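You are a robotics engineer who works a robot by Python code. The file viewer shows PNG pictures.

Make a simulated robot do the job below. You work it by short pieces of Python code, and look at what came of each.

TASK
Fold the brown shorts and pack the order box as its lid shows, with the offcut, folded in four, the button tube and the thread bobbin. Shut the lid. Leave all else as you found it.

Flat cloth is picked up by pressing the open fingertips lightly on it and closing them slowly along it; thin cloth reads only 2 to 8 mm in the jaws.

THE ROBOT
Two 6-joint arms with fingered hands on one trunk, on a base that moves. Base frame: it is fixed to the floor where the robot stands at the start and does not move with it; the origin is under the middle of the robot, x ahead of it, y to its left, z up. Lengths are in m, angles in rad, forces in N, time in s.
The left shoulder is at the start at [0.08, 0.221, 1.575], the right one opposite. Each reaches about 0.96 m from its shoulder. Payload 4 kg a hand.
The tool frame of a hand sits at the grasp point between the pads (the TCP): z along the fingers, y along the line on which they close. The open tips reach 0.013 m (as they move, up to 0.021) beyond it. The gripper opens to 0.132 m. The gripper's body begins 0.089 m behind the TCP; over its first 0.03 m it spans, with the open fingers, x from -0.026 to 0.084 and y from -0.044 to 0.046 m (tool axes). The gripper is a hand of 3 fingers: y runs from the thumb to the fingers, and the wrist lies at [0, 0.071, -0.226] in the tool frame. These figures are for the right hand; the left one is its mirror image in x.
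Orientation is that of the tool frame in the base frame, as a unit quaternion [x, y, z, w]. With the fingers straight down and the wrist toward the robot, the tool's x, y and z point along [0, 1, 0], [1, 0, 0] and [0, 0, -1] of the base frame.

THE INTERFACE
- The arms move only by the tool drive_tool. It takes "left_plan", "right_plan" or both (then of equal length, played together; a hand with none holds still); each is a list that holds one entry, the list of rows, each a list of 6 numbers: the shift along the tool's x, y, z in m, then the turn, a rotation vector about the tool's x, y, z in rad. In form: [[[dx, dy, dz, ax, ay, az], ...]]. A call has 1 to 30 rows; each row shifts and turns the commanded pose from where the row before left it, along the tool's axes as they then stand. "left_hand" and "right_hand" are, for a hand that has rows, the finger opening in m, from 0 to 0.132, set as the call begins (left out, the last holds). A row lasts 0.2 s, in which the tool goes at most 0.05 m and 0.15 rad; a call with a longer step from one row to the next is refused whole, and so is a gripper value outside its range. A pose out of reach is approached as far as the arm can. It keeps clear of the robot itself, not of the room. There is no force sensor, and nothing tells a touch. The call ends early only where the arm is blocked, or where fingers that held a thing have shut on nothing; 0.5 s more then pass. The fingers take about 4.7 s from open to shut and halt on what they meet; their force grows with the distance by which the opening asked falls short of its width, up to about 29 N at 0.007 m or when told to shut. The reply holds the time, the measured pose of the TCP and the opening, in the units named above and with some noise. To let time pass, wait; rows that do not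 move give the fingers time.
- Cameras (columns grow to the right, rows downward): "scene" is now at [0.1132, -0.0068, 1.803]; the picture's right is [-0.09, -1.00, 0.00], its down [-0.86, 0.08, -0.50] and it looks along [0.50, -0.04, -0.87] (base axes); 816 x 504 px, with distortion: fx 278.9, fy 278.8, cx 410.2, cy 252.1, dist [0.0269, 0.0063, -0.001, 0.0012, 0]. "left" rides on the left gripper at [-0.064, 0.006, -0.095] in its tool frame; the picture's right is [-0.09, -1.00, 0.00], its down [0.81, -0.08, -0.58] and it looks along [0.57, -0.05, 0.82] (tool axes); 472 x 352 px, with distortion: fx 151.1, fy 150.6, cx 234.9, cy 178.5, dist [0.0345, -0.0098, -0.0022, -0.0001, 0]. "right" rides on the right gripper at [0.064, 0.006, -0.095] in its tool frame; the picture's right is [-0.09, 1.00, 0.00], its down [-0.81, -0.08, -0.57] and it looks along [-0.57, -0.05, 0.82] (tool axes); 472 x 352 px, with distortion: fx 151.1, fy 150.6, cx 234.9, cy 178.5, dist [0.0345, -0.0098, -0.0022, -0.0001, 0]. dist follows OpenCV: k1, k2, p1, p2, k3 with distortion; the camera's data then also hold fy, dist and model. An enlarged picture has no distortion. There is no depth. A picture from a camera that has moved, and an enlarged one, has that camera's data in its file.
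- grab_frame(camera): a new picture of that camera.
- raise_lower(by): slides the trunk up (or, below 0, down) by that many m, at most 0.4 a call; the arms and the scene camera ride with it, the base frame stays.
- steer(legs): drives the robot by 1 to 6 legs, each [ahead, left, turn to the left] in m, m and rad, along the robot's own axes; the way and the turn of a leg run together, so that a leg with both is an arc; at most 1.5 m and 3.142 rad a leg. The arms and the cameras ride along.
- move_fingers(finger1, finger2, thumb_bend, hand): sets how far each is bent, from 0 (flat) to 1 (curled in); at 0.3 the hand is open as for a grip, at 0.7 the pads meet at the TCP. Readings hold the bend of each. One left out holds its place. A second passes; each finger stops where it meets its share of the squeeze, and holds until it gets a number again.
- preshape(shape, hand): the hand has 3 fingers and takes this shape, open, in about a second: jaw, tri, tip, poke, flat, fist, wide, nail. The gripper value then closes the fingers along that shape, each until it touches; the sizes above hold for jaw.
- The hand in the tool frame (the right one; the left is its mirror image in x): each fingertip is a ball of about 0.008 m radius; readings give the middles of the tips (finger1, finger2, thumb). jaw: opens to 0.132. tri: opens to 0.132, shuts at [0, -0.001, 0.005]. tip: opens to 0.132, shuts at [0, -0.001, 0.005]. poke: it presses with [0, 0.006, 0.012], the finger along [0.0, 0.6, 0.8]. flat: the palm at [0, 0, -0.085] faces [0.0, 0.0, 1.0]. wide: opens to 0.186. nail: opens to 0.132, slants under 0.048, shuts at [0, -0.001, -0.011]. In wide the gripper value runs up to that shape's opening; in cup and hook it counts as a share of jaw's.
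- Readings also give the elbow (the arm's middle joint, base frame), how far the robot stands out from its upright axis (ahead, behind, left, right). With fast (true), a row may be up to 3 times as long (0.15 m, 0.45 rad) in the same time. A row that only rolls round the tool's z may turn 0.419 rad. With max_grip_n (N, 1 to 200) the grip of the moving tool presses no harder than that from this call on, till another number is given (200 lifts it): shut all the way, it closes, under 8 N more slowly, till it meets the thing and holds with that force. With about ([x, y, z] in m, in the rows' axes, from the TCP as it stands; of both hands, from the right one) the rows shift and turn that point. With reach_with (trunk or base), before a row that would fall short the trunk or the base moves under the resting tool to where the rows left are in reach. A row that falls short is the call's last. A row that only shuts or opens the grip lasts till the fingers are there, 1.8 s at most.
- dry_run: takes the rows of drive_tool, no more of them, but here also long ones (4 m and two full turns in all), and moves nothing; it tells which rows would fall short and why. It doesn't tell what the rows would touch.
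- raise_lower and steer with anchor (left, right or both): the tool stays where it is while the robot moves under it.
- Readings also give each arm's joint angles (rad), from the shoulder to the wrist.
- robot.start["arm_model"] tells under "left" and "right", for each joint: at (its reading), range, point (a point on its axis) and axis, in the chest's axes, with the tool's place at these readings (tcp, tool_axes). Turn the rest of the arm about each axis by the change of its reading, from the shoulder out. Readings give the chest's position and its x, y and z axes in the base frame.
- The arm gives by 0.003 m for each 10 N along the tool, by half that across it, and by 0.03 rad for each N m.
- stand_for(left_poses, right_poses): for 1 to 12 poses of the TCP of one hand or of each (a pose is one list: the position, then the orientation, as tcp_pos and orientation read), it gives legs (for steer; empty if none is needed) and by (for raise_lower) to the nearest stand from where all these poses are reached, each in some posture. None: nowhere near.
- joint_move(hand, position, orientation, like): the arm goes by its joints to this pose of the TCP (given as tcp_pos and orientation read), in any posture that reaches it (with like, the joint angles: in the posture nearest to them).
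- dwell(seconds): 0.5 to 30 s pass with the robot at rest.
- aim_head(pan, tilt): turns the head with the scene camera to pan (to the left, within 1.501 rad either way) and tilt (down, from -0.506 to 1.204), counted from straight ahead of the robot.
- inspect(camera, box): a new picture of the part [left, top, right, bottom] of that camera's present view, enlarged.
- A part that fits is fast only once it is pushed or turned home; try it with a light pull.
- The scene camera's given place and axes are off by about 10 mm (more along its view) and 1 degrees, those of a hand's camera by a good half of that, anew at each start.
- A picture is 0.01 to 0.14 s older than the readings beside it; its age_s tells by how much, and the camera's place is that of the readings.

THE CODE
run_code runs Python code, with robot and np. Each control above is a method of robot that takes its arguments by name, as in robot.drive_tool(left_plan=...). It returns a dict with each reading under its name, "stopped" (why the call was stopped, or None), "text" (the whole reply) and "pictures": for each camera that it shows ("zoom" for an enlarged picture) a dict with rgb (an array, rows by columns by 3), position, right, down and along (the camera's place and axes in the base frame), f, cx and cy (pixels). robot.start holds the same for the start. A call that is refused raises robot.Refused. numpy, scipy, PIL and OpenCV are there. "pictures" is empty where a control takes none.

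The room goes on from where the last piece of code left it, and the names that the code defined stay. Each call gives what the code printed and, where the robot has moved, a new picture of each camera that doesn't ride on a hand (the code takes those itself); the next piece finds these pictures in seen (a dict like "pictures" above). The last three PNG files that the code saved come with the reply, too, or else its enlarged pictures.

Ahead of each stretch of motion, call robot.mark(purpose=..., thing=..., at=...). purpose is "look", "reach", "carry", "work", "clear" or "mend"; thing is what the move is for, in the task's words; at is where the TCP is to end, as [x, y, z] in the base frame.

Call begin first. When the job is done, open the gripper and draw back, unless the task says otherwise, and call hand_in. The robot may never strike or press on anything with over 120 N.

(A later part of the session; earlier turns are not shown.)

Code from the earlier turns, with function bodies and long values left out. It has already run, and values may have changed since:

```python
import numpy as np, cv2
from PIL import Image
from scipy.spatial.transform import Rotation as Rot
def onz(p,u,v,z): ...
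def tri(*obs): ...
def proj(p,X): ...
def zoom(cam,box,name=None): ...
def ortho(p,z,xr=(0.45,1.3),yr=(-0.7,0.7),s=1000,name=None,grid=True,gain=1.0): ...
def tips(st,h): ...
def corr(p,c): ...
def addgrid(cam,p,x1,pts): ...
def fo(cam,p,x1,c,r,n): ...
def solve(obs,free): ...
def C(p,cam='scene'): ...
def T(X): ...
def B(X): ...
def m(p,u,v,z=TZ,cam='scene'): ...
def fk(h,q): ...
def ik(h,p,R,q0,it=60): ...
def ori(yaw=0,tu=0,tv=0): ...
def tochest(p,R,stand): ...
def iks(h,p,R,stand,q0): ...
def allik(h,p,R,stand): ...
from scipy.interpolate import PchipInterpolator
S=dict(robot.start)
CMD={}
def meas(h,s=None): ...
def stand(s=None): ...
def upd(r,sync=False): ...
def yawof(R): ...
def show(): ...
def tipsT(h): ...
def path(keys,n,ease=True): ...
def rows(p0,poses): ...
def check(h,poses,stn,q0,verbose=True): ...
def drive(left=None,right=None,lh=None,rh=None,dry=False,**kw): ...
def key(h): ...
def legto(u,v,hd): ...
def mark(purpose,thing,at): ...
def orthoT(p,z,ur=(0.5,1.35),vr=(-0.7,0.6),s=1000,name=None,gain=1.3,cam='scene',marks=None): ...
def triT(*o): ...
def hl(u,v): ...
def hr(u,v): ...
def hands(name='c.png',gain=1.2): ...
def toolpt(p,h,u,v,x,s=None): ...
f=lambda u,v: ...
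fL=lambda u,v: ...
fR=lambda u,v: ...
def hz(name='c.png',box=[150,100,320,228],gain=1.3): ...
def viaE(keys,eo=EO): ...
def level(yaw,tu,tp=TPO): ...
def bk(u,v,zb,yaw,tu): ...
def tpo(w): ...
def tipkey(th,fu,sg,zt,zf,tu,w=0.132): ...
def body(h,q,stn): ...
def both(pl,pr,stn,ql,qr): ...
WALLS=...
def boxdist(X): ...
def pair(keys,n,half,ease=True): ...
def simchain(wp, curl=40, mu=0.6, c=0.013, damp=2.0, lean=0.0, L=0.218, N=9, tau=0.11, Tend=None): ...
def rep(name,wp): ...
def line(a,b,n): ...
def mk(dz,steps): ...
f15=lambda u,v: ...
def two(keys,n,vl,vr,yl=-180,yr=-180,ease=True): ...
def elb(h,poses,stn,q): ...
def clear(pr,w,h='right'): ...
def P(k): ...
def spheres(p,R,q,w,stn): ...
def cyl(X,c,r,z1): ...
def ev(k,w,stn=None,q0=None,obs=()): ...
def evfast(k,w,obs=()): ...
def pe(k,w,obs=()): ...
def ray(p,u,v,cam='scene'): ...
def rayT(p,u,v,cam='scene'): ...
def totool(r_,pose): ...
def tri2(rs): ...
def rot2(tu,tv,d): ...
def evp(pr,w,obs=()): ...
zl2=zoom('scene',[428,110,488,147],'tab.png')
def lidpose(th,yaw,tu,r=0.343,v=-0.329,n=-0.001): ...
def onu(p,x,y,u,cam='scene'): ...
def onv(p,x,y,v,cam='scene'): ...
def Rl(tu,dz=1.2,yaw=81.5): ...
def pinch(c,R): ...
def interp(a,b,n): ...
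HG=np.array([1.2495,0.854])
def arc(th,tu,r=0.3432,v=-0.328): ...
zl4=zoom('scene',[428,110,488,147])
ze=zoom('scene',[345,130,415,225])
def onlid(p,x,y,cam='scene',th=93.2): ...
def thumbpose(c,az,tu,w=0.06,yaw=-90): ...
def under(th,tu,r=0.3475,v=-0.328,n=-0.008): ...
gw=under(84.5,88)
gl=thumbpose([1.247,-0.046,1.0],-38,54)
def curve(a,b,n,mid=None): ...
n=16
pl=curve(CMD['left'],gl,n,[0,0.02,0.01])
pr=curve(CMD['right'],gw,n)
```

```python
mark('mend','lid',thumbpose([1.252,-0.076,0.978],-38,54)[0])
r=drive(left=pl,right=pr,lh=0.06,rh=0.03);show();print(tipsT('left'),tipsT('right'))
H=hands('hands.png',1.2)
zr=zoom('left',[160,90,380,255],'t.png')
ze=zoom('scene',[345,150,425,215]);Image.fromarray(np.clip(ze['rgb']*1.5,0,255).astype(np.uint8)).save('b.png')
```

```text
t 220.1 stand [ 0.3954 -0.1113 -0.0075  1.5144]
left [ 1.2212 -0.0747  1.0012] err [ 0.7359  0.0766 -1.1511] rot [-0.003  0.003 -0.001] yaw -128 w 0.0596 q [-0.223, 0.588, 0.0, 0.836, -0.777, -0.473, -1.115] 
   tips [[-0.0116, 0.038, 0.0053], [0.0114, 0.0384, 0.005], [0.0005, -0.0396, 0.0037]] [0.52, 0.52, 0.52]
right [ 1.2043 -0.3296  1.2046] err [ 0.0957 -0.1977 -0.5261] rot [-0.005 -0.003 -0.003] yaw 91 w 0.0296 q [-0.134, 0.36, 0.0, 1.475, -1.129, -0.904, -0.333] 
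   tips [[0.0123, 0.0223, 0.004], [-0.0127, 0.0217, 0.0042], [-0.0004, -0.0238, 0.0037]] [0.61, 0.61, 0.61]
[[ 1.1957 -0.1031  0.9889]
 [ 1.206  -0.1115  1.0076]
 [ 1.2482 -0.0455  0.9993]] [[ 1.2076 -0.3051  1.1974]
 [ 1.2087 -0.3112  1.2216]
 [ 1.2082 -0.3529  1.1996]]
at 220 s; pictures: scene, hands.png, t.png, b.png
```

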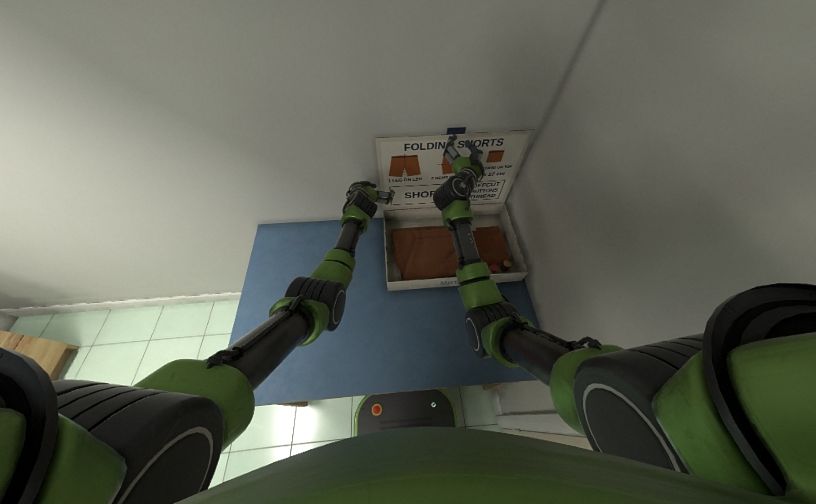

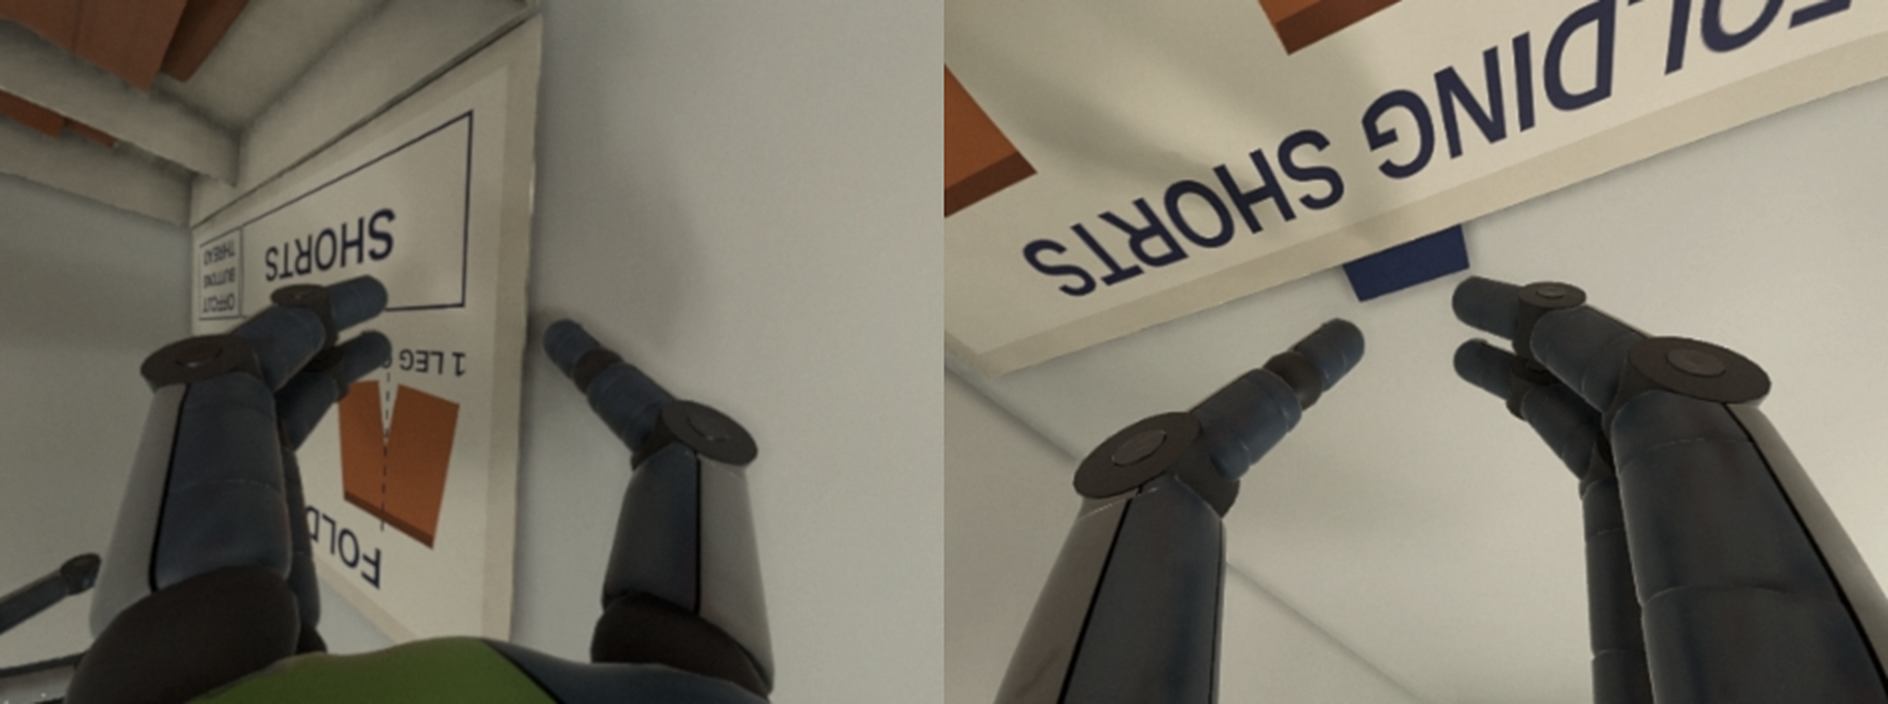

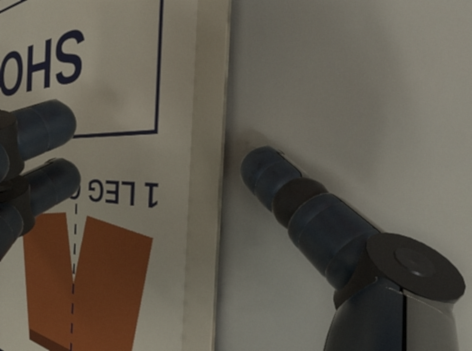

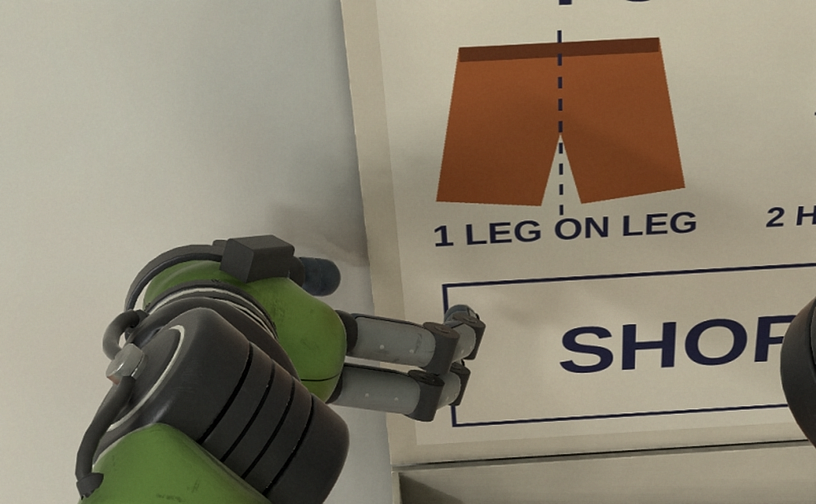

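```python
print('thumb tri',triT((zr,'left',264,169),(ze,'scene',322,277)),tipsT('left')[2])
print('frame corner',triT((zr,'left',158,132),(ze,'scene',443,284)),onlid(ze,443,284))
print('edge',onlid(zr,223,172,'left'),onlid(ze,371,277))
```

```text
thumb tri (array([ 1.2493, -0.0456,  0.9982]), array([0.6, 0.6])) [ 1.2482 -0.0455  0.9993]
frame corner (array([ 1.259 , -0.1031,  0.9797]), array([0.8, 0.8])) [ 1.2566 -0.1036  0.9812]
edge [ 1.2576 -0.0652  0.9994] [ 1.257  -0.069   0.9881]
at 220 s; pictures: none, as the robot has not moved
```

```python
K=np.array([[1.247,-0.046,1.0],[1.2625,-0.050,0.997],[1.267,-0.058,0.991],[1.2662,-0.067,0.984],[1.2625,-0.0735,0.98],[1.258,-0.0765,0.979],[1.2535,-0.078,0.978]])
f=PchipInterpolator(np.linspace(0,1,len(K)),K)
pl=[thumbpose(c,-38,54) for c in f(np.arange(1,15)/14)]
r=drive(left=pl,dry=True)
if 'every row is in reach' in r['text']:
    r=drive(left=pl+[pl[-1]]);show();print(tipsT('left'),tipsT('right'))
    H=hands('hands.png',1.2)
    zl3=zoom('scene',[425,120,505,170]);Image.fromarray(np.clip(zl3['rgb']*1.7,0,255).astype(np.uint8)).save('tab.png')
    ze=zoom('scene',[345,150,425,215]);Image.fromarray(np.clip(ze['rgb']*1.5,0,255).astype(np.uint8)).save('b.png')
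```

```text
every row is in reach
left fingertips at the last pose, as now bent (base frame): [[1.208, -0.036, 0.967], [1.22, -0.044, 0.987], [1.256, 0.025, 0.978]]
t 223.7 stand [ 0.3954 -0.1113 -0.0075  1.5144]
left [ 1.2287 -0.1069  0.9786] err [ 1.738  -0.141  -1.7511] rot [-0.     0.004 -0.   ] yaw -128 w 0.0604 q [-0.272, 0.716, 0.0, 0.539, -1.117, -0.412, -0.728] 
   tips [[-0.0116, 0.038, 0.0053], [0.0114, 0.0384, 0.005], [-0.0002, -0.0403, 0.0047]] [0.52, 0.52, 0.52]
right [ 1.204  -0.3298  1.2051] err [-0.1199 -0.3808 -0.0261] rot [-0.005 -0.003 -0.006] yaw 90 w 0.0296 q [-0.134, 0.36, 0.0, 1.477, -1.127, -0.904, -0.335] 
   tips [[0.0123, 0.0223, 0.004], [-0.0127, 0.0217, 0.0042], [-0.0004, -0.0238, 0.0037]] [0.61, 0.61, 0.61]
[[ 1.2032 -0.1353  0.9662]
 [ 1.2135 -0.1438  0.985 ]
 [ 1.2564 -0.0774  0.9755]] [[ 1.2075 -0.3053  1.1979]
 [ 1.2085 -0.3114  1.2221]
 [ 1.2079 -0.3531  1.2001]]
at 224 s; pictures: scene, hands.png, tab.png, b.png
```

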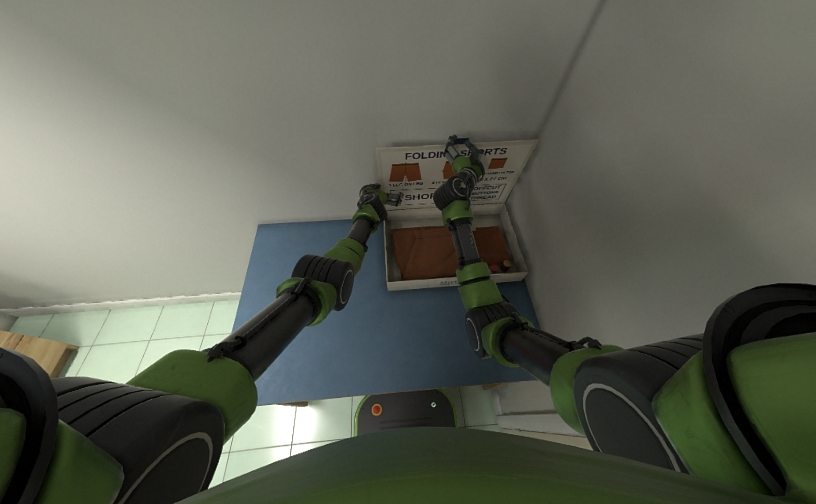

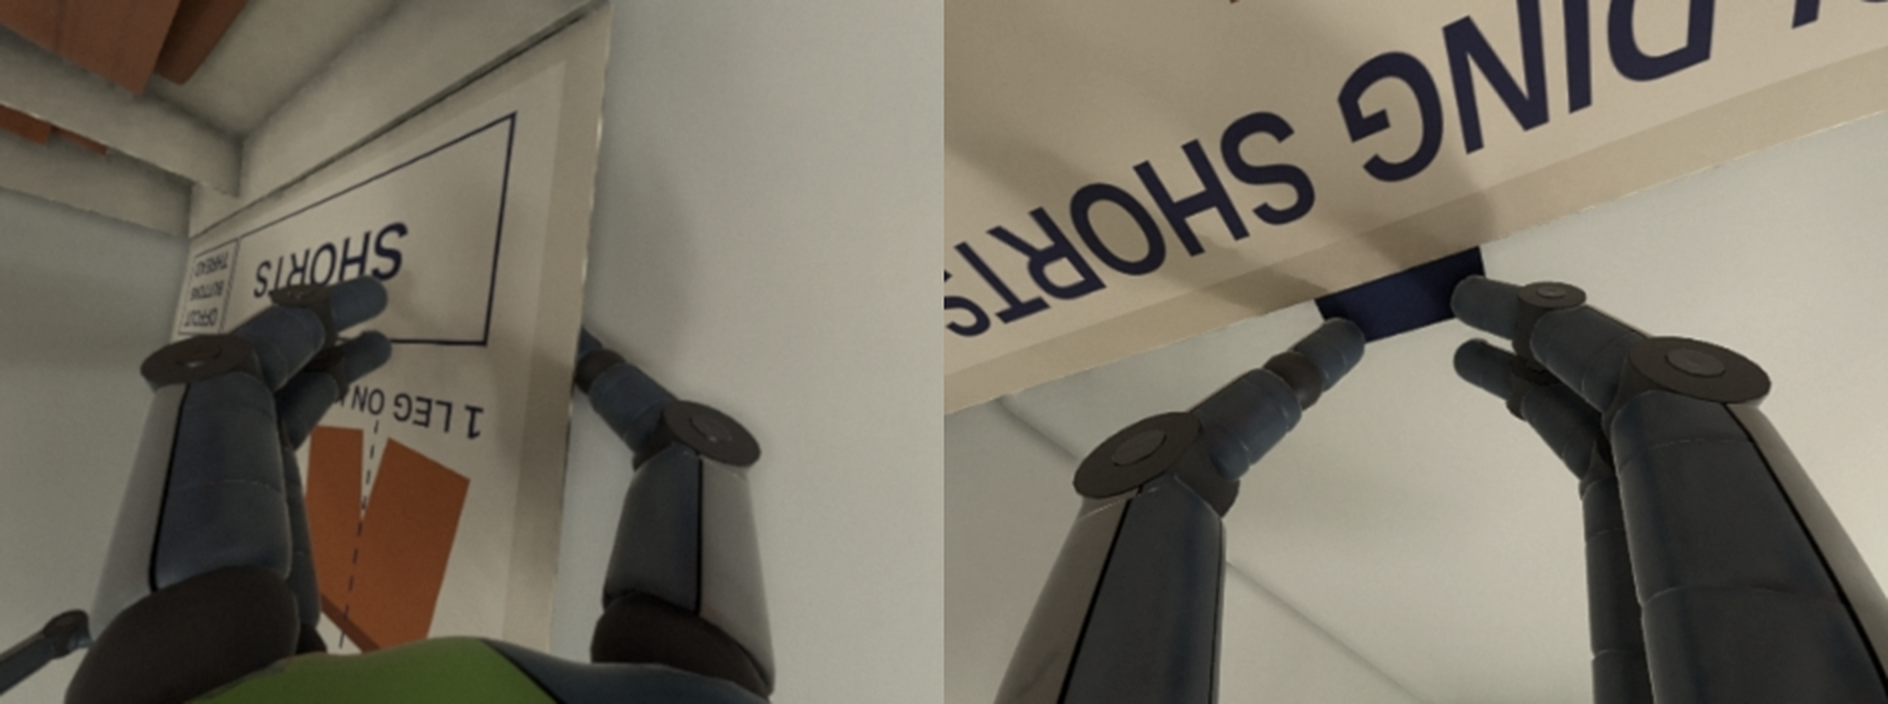

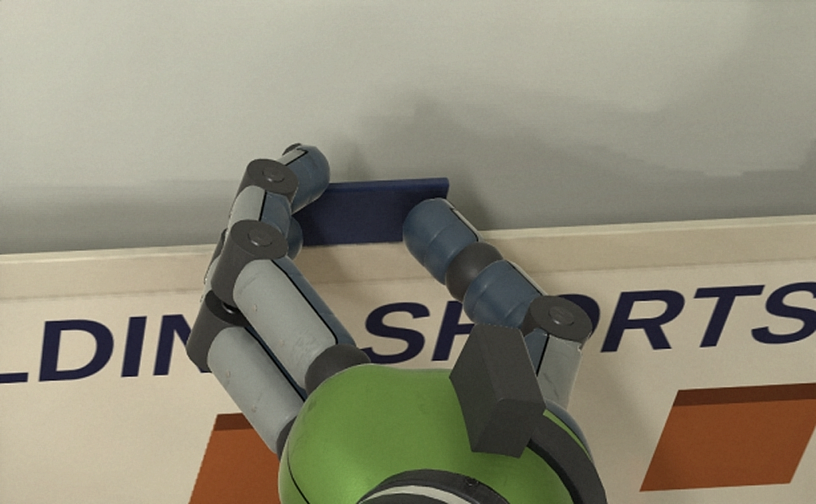

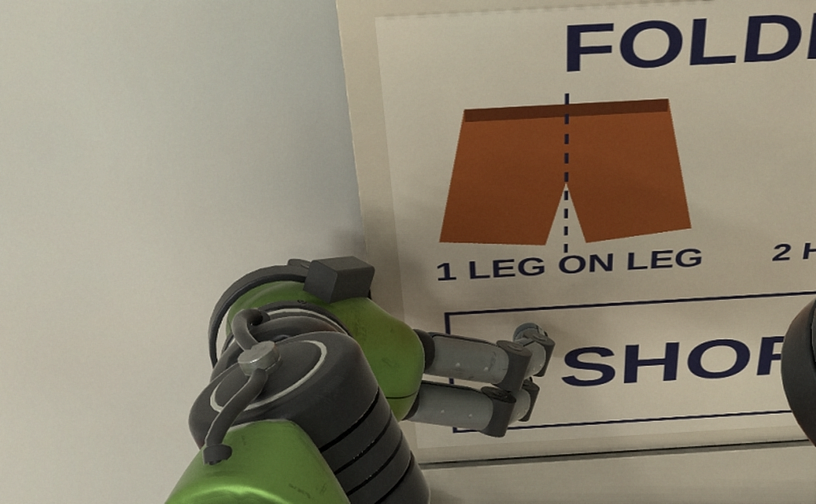

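```python
zr=zoom('right',[170,100,310,205]);Image.fromarray(np.clip(zr['rgb']*1.8,0,255).astype(np.uint8)).resize((944,702),Image.LANCZOS).save('t.png')
print(triT((H['right'],'right',*fR(1340,97)),(zl3,'scene',0,0)) if 0 else '')
def lidang(p,x,y,r,cam='scene'):
    a,d=rayT(p,x,y,cam);o=np.array([a[0]-HG[0],a[2]-HG[1]]);dd=d[[0,2]];A=dd@dd;Bq=o@dd;Cq=o@o-r*r
    out=[]
    for sg in(-1,1):
        t=(-Bq+sg*np.sqrt(max(Bq*Bq-A*Cq,0)))/A;X=a+d*t;out.append((X.round(4).tolist(),round(np.degrees(np.arctan2(X[2]-HG[1],HG[0]-X[0])),2)))
    return out
print(lidang(zl3,447,186,0.3562))
print(lidang(zl2,513,238,0.3562))
print(triT((H['right'],'right',*fR(1316,299)),(zl3,'scene',438,240)))
zs=zoom('scene',[375,255,545,305],'box.png')
a=orthoT(zs,0.853,(0.87,1.0),(-0.63,-0.03),2000,'o.png',1.3,'scene')
```

```text
[([1.6009, -0.4877, 0.9123], np.float64(170.58)), ([1.2191, -0.3575, 1.2089], np.float64(85.11))]
[([1.5802, -0.4558, 0.9864], np.float64(158.17)), ([1.2711, -0.3578, 1.2095], np.float64(93.48))]
(array([ 1.2219, -0.3587,  1.1873]), array([0.8, 0.8]))
at 224 s; pictures: t.png, box.png, o.png
```

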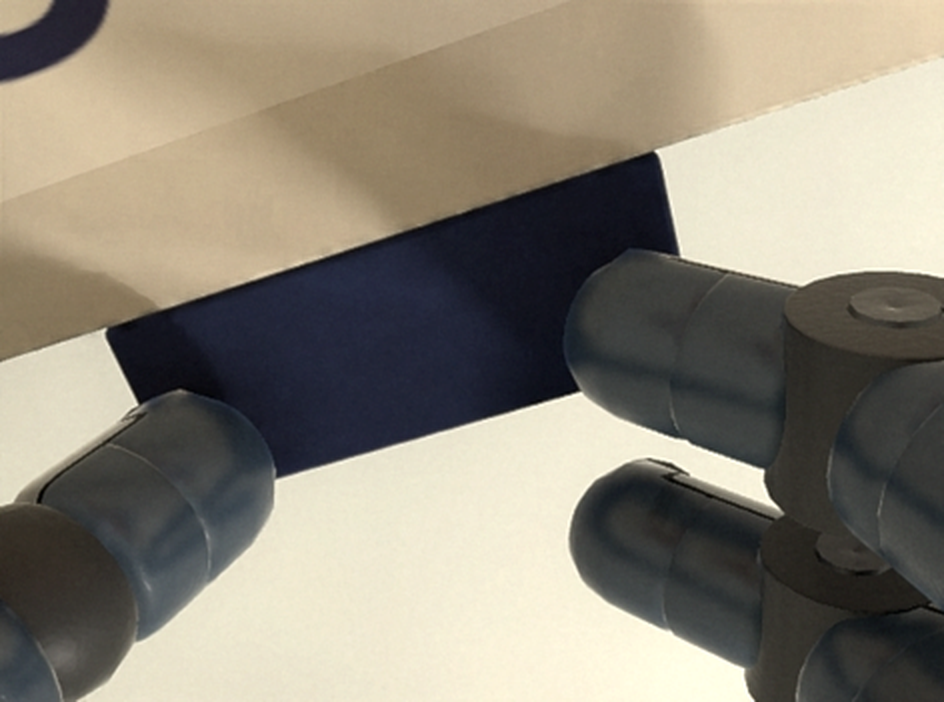

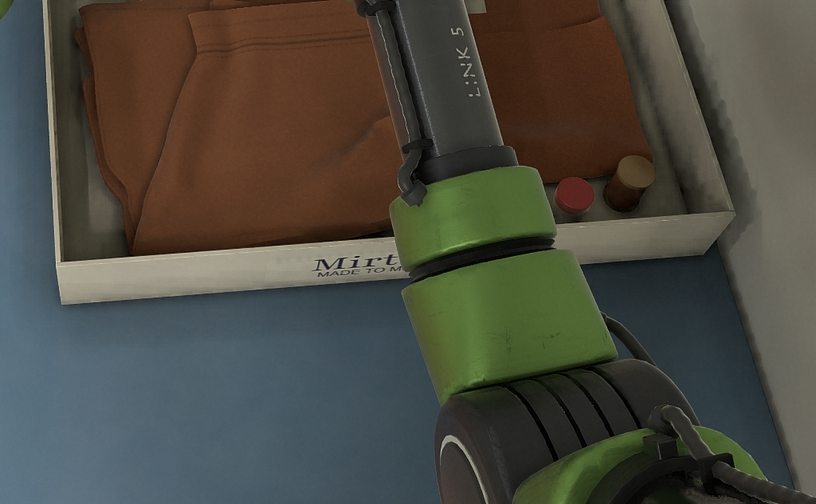

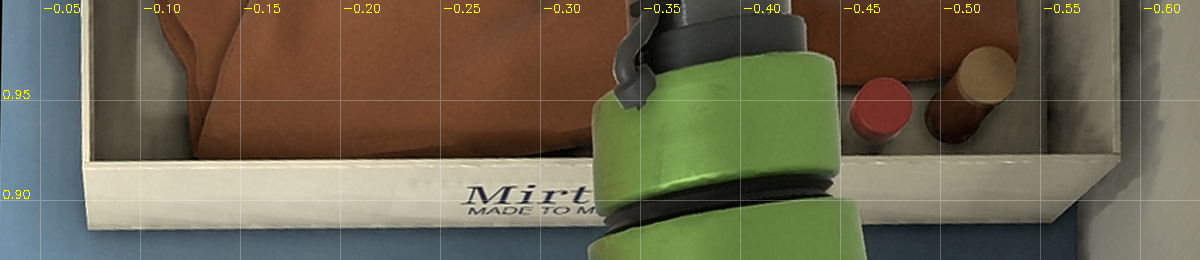

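```python
HG=np.array([1.248,0.854])
def tabpose(th,tu,r=0.3445,n=0.0022,v=-0.328,yaw=81.3):
    a=np.radians(th);er=np.array([-np.cos(a),0,np.sin(a)]);en=np.array([np.sin(a),0,np.cos(a)])
    return pinch(np.array([HG[0],v,HG[1]])+r*er+n*en,Rl(tu,0,yaw))
g=tabpose(85.2,50);print((g[0]+tpo(0.06)@g[1].T).round(4))
s=np.arange(1,14)/13
pr=[tabpose(85.2,88-38*(0.4*t+0.6*(3*t*t-2*t**3)),r=0.3465-0.002*t,n=-0.0125+0.0147*np.clip((t-0.55)/0.45,0,1),yaw=77+4.3*t) for t in s]
check('right',pr,stand(),S['right_joint angles'])
r=drive(right=pr,dry=True)
if 'every row is in reach' in r['text']:
    mark('reach','lid',g[0]);r=drive(right=pr,rh=0.072);show();print(tipsT('right'))
    zr=zoom('right',[160,110,320,230]);Image.fromarray(np.clip(zr['rgb']*1.6,0,255).astype(np.uint8)).resize((944,702),Image.LANCZOS).save('t.png')
    zl3=zoom('scene',[425,120,505,170]);Image.fromarray(np.clip(zl3['rgb']*1.7,0,255).astype(np.uint8)).save('tab.png')
```

```text
[[ 1.2218 -0.2895  1.1969]
 [ 1.237  -0.2932  1.2151]
 [ 1.2212 -0.3675  1.1977]]
right maxerr 0.0002 bad [] margin [1.72 1.51 1.04 1.75 0.59 1.9 ] maxstep 0.08 qend [-0.13  0.66  0.    1.36 -0.78 -1.42 -1.1 ] elbow [ 0.73 -0.3   1.24] minz 1.18 wrist [ 1.06 -0.26  1.36]
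every row is in reach
right fingertips at the last pose, as now bent (base frame): [[1.241, -0.205, 1.195], [1.257, -0.207, 1.214], [1.247, -0.252, 1.2]]
t 227.3 stand [ 0.3954 -0.1113 -0.0075  1.5144]
left [ 1.2285 -0.1072  0.9784] err [ 1.5143 -0.4238 -1.9511] rot [-0.003  0.003 -0.001] yaw -128 w 0.0596 q [-0.274, 0.714, 0.0, 0.543, -1.117, -0.414, -0.728] 
   tips [[-0.0116, 0.038, 0.0053], [0.0114, 0.0384, 0.005], [-0.0001, -0.0388, 0.0044]] [0.52, 0.52, 0.52]
right [ 1.2223 -0.3295  1.2052] err [ 0.4488 -0.596   0.4168] rot [-0.    -0.003  0.004] yaw 85 w 0.072 q [-0.126, 0.663, 0.0, 1.367, -0.778, -1.415, -1.105] 
   tips [[0.012, 0.0449, 0.0052], [-0.0119, 0.0433, 0.0051], [0.0, -0.0448, 0.0043]] [0.48, 0.49, 0.48]
[[ 1.2229 -0.2833  1.198 ]
 [ 1.2378 -0.2884  1.216 ]
 [ 1.2215 -0.3738  1.1973]]
at 227 s; pictures: scene, t.png, tab.png
```

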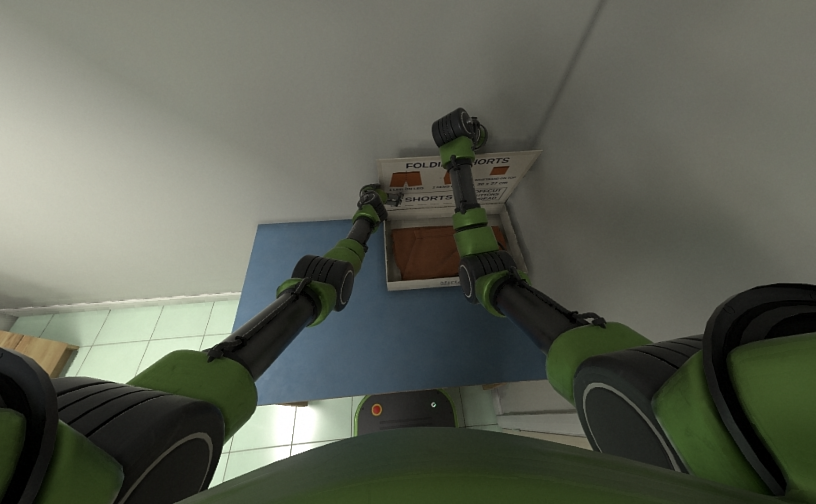

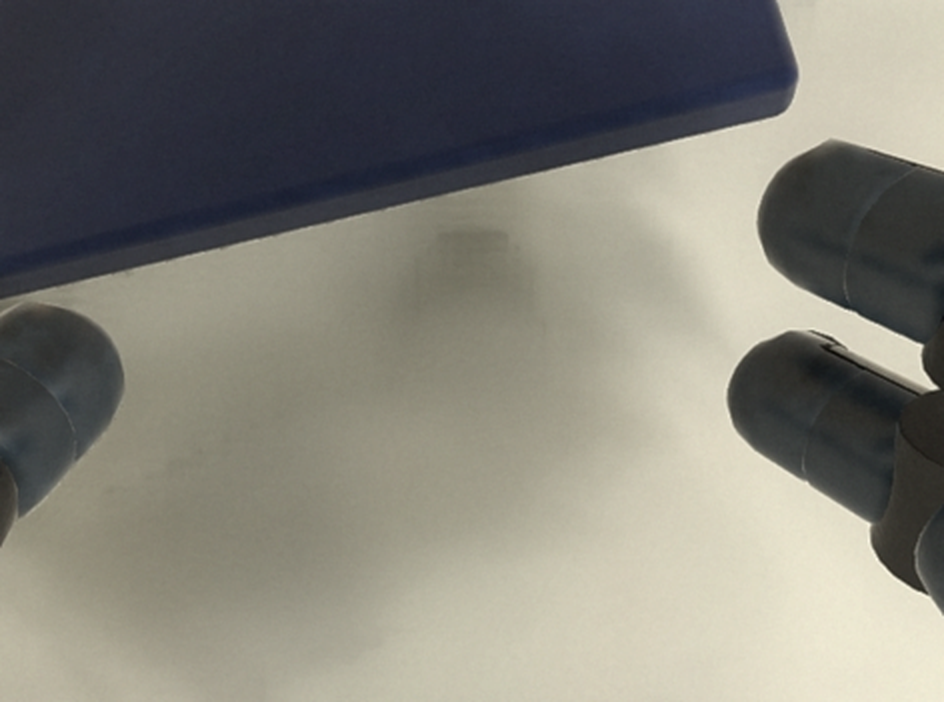

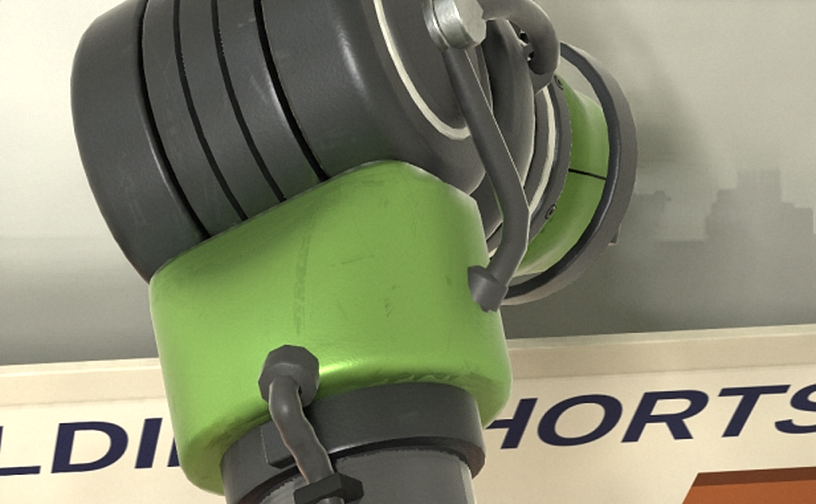

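```python
H=hands('hands.png',1.2)
zh=zoom('scene',[368,130,553,244],'lid.png')
print(tipsT('left'))
print(lidang(zr,797/2,75/2,0.3555,'right'))
```

```text
[[ 1.203  -0.1356  0.9661]
 [ 1.2133 -0.144   0.9848]
 [ 1.2551 -0.0788  0.9756]]
[([1.5294, -0.1835, 1.0712], np.float64(142.33)), ([1.1734, -0.2993, 1.2016], np.float64(77.88))]
at 227 s; pictures: hands.png, lid.png
```

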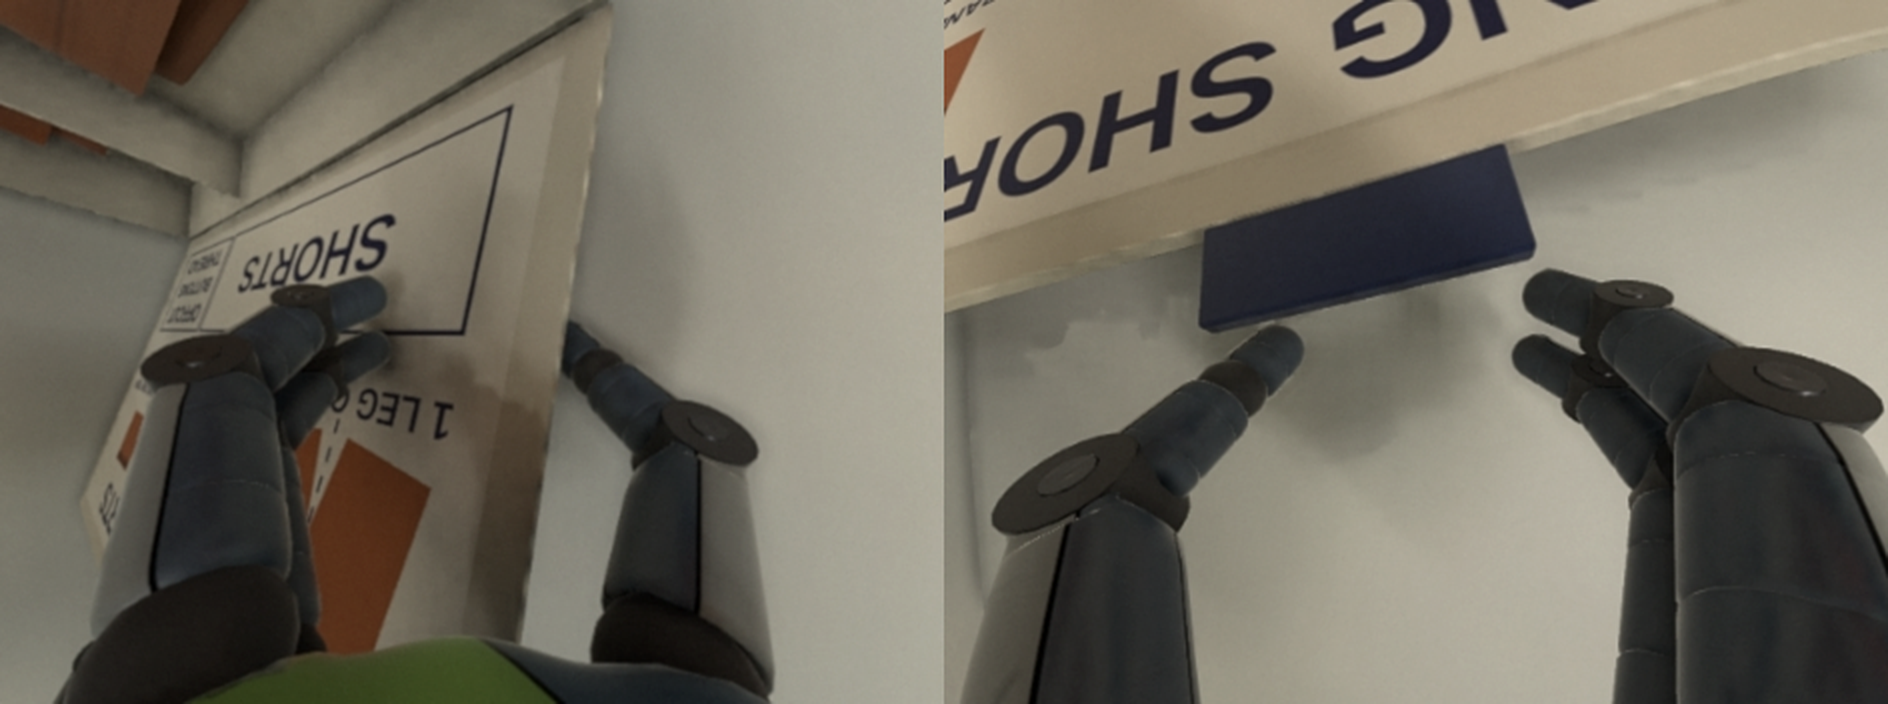

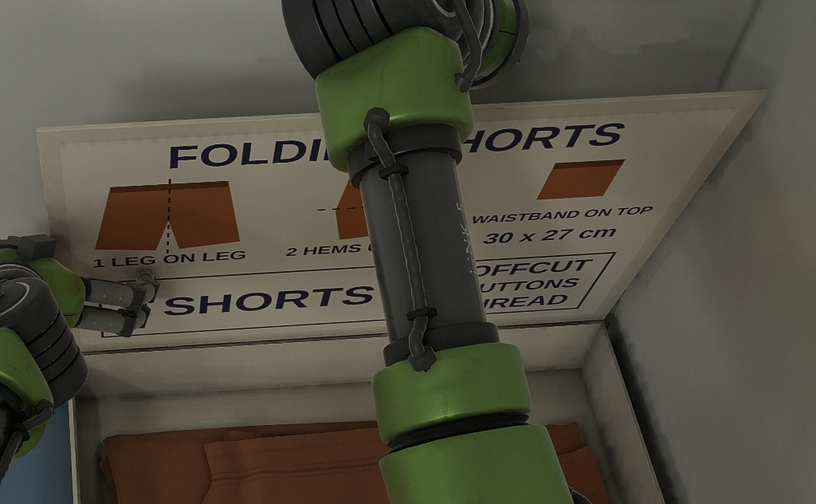

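```python
print(lidang(zh,38,132,0.334),lidang(zh,766,96,0.334))
F2=np.array([-0.012,0,0.0045])
def f2pose(th,tu,r=0.3475,n=-0.008,v=-0.330,yaw=90):
    a=np.radians(th);er=np.array([-np.cos(a),0,np.sin(a)]);en=np.array([np.sin(a),0,np.cos(a)]);R=ori(yaw,tu,0)
    return (np.array([HG[0],v,HG[1]])+r*er+n*en-R@F2,R)
def lidc(X,th):
    a=np.radians(th);d=X-np.array([HG[0],0,HG[1]]);return np.c_[d@[-np.cos(a),0,np.sin(a)],X[:,1],d@[np.sin(a),0,np.cos(a)]]
def liddist(X,th):
    L=lidc(X,th);return min((np.linalg.norm(np.maximum(np.maximum(np.array(a)-L,L-np.array(b)),0),axis=1)-X[:,3]).min() for a,b in(([0,-0.591,0],[0.333,-0.069,0.004]),([0.33,-0.3585,0],[0.355,-0.2985,0.004])))
def liddist(X,th):
    L=lidc(X[:,:3],th);return min((np.linalg.norm(np.maximum(np.maximum(np.array(a)-L,L-np.array(b)),0),axis=1)-X[:,3]).min() for a,b in(([0,-0.591,0],[0.333,-0.069,0.004]),([0.33,-0.3585,0],[0.355,-0.2985,0.004])))
g=f2pose(78,53,n=-0.0115)
pr=curve(CMD['right'],g,9,[0,0,0.009])
q=S['right_joint angles'];d=[]
for p,R in pr:
    q,_=iks('right',p,R,stand(),q);d.append(liddist(spheres(p,R,q,0.072,stand()),78))
print(np.round(d,4),[round(liddist(spheres(*g,q,w,stand()),78),4) for w in(0.06,0.05,0.04,0.025)])
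r=drive(right=pr,dry=True)
```

```text
[([1.5811, -0.047, 0.8291], np.float64(-175.72)), ([1.1765, -0.0709, 1.1802], np.float64(77.63))] [([1.5812, -0.8662, 0.8315], np.float64(-176.13)), ([1.1779, -0.5856, 1.1806], np.float64(77.89))]
[0.0201 0.0175 0.0132 0.0085 0.0034 0.0022 0.0044 0.0055 0.0088] [np.float64(0.0049), np.float64(0.0033), np.float64(0.0032), np.float64(0.0032)]
every row is in reach
right fingertips at the last pose, as now bent (base frame): [[1.17, -0.19, 1.172], [1.185, -0.191, 1.191], [1.184, -0.279, 1.182]]
at 227 s; pictures: scene
```

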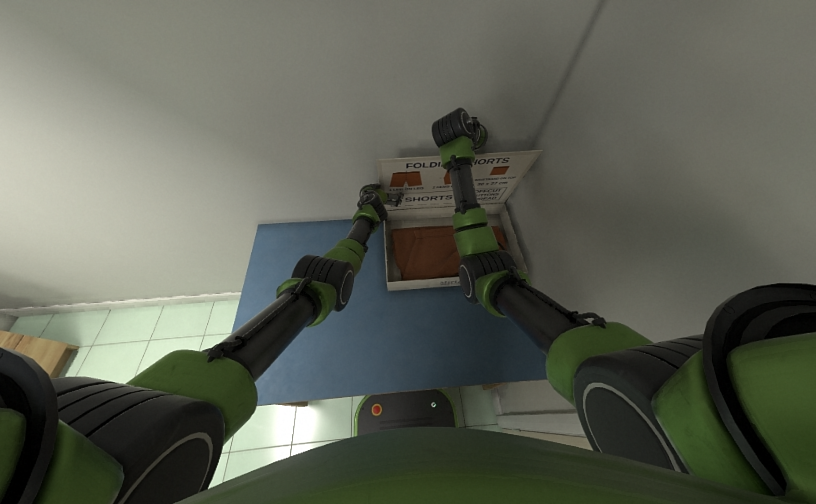

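```python
g=f2pose(77.8,53,n=-0.0115,v=-0.329)
pr=curve(CMD['right'],g,9,[0,0,0.015])
q=S['right_joint angles'];d=[]
for p,R in pr:
    q,_=iks('right',p,R,stand(),q);d.append(liddist(spheres(p,R,q,0.072,stand()),77.8))
print(np.round(d,4))
mark('mend','lid',g[0]);r=drive(right=pr)
r=drive(right=[g],rh=0.024);show();print(tipsT('right'),lidc(tipsT('right'),77.8))
zr=zoom('right',[160,100,320,220]);Image.fromarray(np.clip(zr['rgb']*1.6,0,255).astype(np.uint8)).resize((944,702),Image.LANCZOS).save('t.png')
zh=zoom('scene',[368,130,553,244],'lid.png')
```

```text
[0.0215 0.0196 0.0157 0.0103 0.0065 0.0061 0.0053 0.0062 0.0095]
t 231.6 stand [ 0.3954 -0.1113 -0.0075  1.5144]
left [ 1.2283 -0.1071  0.9786] err [ 1.3149 -0.4075 -1.7511] rot [-0.003  0.003 -0.001] yaw -128 w 0.0596 q [-0.274, 0.716, 0.0, 0.541, -1.119, -0.414, -0.726] 
   tips [[-0.0116, 0.038, 0.0053], [0.0114, 0.0384, 0.005], [-0.0001, -0.0388, 0.0044]] [0.52, 0.52, 0.52]
right [ 1.1527 -0.3286  1.1849] err [0.1637 0.3703 0.5537] rot [ 0.003  0.004 -0.002] yaw 90 w 0.0228 q [-0.148, 0.419, 0.0, 1.669, -0.834, -1.354, -1.206] 
   tips [[0.0115, 0.0182, 0.0052], [-0.0114, 0.0199, 0.0059], [-0.0006, -0.0183, 0.0033]] [0.64, 0.63, 0.63]
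[[ 1.1499 -0.3104  1.1727]
 [ 1.1643 -0.3088  1.1905]
 [ 1.1556 -0.3469  1.1833]] [[ 0.3322 -0.3104 -0.0286]
 [ 0.3466 -0.3088 -0.0107]
 [ 0.3414 -0.3469 -0.0207]]
at 232 s; pictures: scene, t.png, lid.png
```

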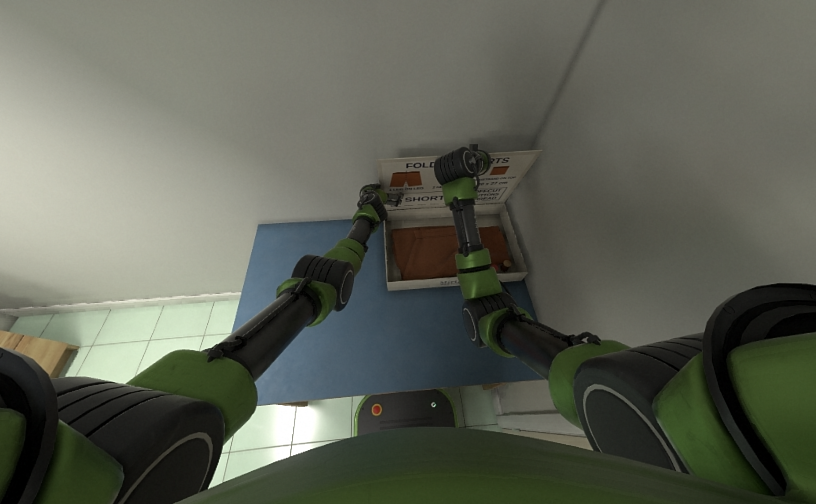

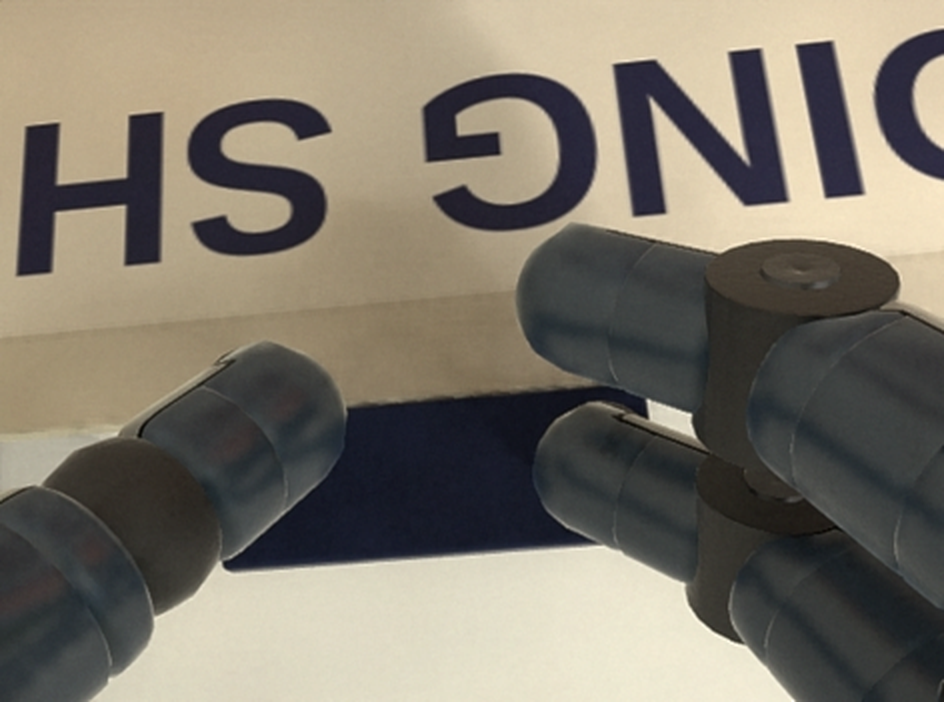

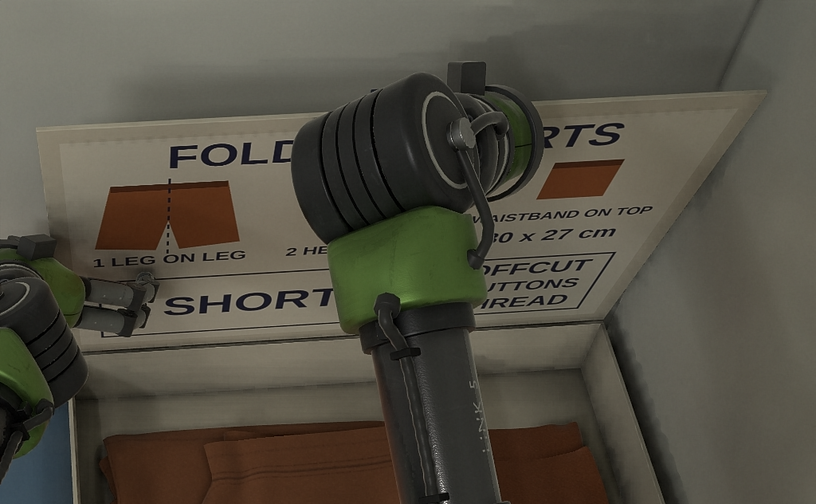

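```python
p0,R0=CMD['left']
Kl=np.array([[0,0,0],[-0.012,0.035,0.002],[-0.03,0.12,0.008],[-0.10,0.19,0.02],[-0.19,0.21,0.03]])
f=PchipInterpolator([0,3,6.5,11,17],Kl)
pl=[(p0+f(min(i,17)),R0) for i in range(1,31)]
ft=PchipInterpolator([0,4,7,11,16,21,25,28,30],[77.8,77.8,75.5,63,40,17,4.5,-0.2,-2.0])
pr=[f2pose(float(ft(i)),53+4*i/30,r=0.3475-0.002*min(i/7,1),n=-0.0115+0.0035*min(i/12,1),v=-0.329) for i in range(1,31)]
check('left',pl,stand(),S['left_joint angles']);check('right',pr,stand(),S['right_joint angles'])
q=S['right_joint angles'];d=[];zm=[]
for p,R in pr:
    q,_=iks('right',p,R,stand(),q);X=spheres(p,R,q,0.024,stand());W_=WALLS[:];del WALLS[5:7];d.append(boxdist(X));WALLS[:]=W_
print(np.round(d,3))
print('left tips v',[round((p+tpo(0.06)@R.T)[:,1].min(),3) for p,R in pl[:9]])
r=drive(left=pl,right=pr,dry=True)
if 'every row is in reach' in r['text']:
    mark('work','lid',pr[-1][0]);r=drive(left=pl,right=pr);show();print(tipsT('right'))
    H=hands('hands.png',1.2)
    zh=zoom('scene',[368,190,553,304],'lid.png')
```

```text
left maxerr 0.0001 bad [] margin [1.61 1.13 0.62 1.85 1.42 1.  ] maxstep 0.13 qend [ 0.15 -0.03  0.    1.71 -0.   -0.59 -2.  ] elbow [0.51 0.11 1.14] minz 1.14 wrist [0.85 0.16 1.14]
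right maxerr 0.0002 bad [] margin [1.54 0.83 0.56 1.51 0.66 1.81] maxstep 0.09 qend [-0.33 -0.23  0.    1.31 -1.35 -0.98 -0.09] elbow [ 0.43 -0.35  1.14] minz 1.14 wrist [ 0.7  -0.26  0.95]
[0.324 0.324 0.324 0.323 0.323 0.323 0.323 0.317 0.307 0.294 0.281 0.267 0.251 0.234 0.218 0.194 0.168 0.141 0.115 0.09  0.068 0.049 0.032 0.022 0.016 0.008
 0.006 0.006 0.006 0.006]
left tips v [np.float64(-0.135), np.float64(-0.123), np.float64(-0.109), np.float64(-0.088), np.float64(-0.061), np.float64(-0.034), np.float64(-0.014), np.float64(0.006), np.float64(0.023)]
every row is in reach
left fingertips at the last pose, as now bent (base frame): [[1.002, 0.158, 0.998], [1.013, 0.15, 1.017], [1.049, 0.219, 1.008]]
right fingertips at the last pose, as now bent (base frame): [[0.913, -0.237, 0.814], [0.926, -0.234, 0.834], [0.922, -0.274, 0.824]]
t 238.0 stand [ 0.3954 -0.1113 -0.0075  1.5144]
left [1.0369 0.1035 1.01  ] err [-0.0689  0.2723 -0.3511] rot [-0.001  0.003  0.   ] yaw -128 w 0.06 q [0.133, -0.009, 0.0, 1.703, -0.019, -0.593, -1.986] 
   tips [[-0.0116, 0.038, 0.0053], [0.0114, 0.0384, 0.005], [-0.0001, -0.0388, 0.0044]] [0.52, 0.52, 0.52]
right [ 0.893  -0.3281  0.8271] err [0.2747 0.9157 0.7661] rot [ 0.005  0.004 -0.002] yaw 90 w 0.0244 q [-0.307, -0.22, 0.0, 1.319, -1.347, -0.969, -0.101] 
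   tips [[0.012, 0.0189, 0.0052], [-0.0121, 0.0195, 0.0054], [-0.0006, -0.0209, 0.004]] [0.63, 0.63, 0.62]
[[ 0.8908 -0.3091  0.8143]
 [ 0.9041 -0.3086  0.8344]
 [ 0.8966 -0.349   0.8253]]
at 238 s; pictures: scene, hands.png, lid.png
```

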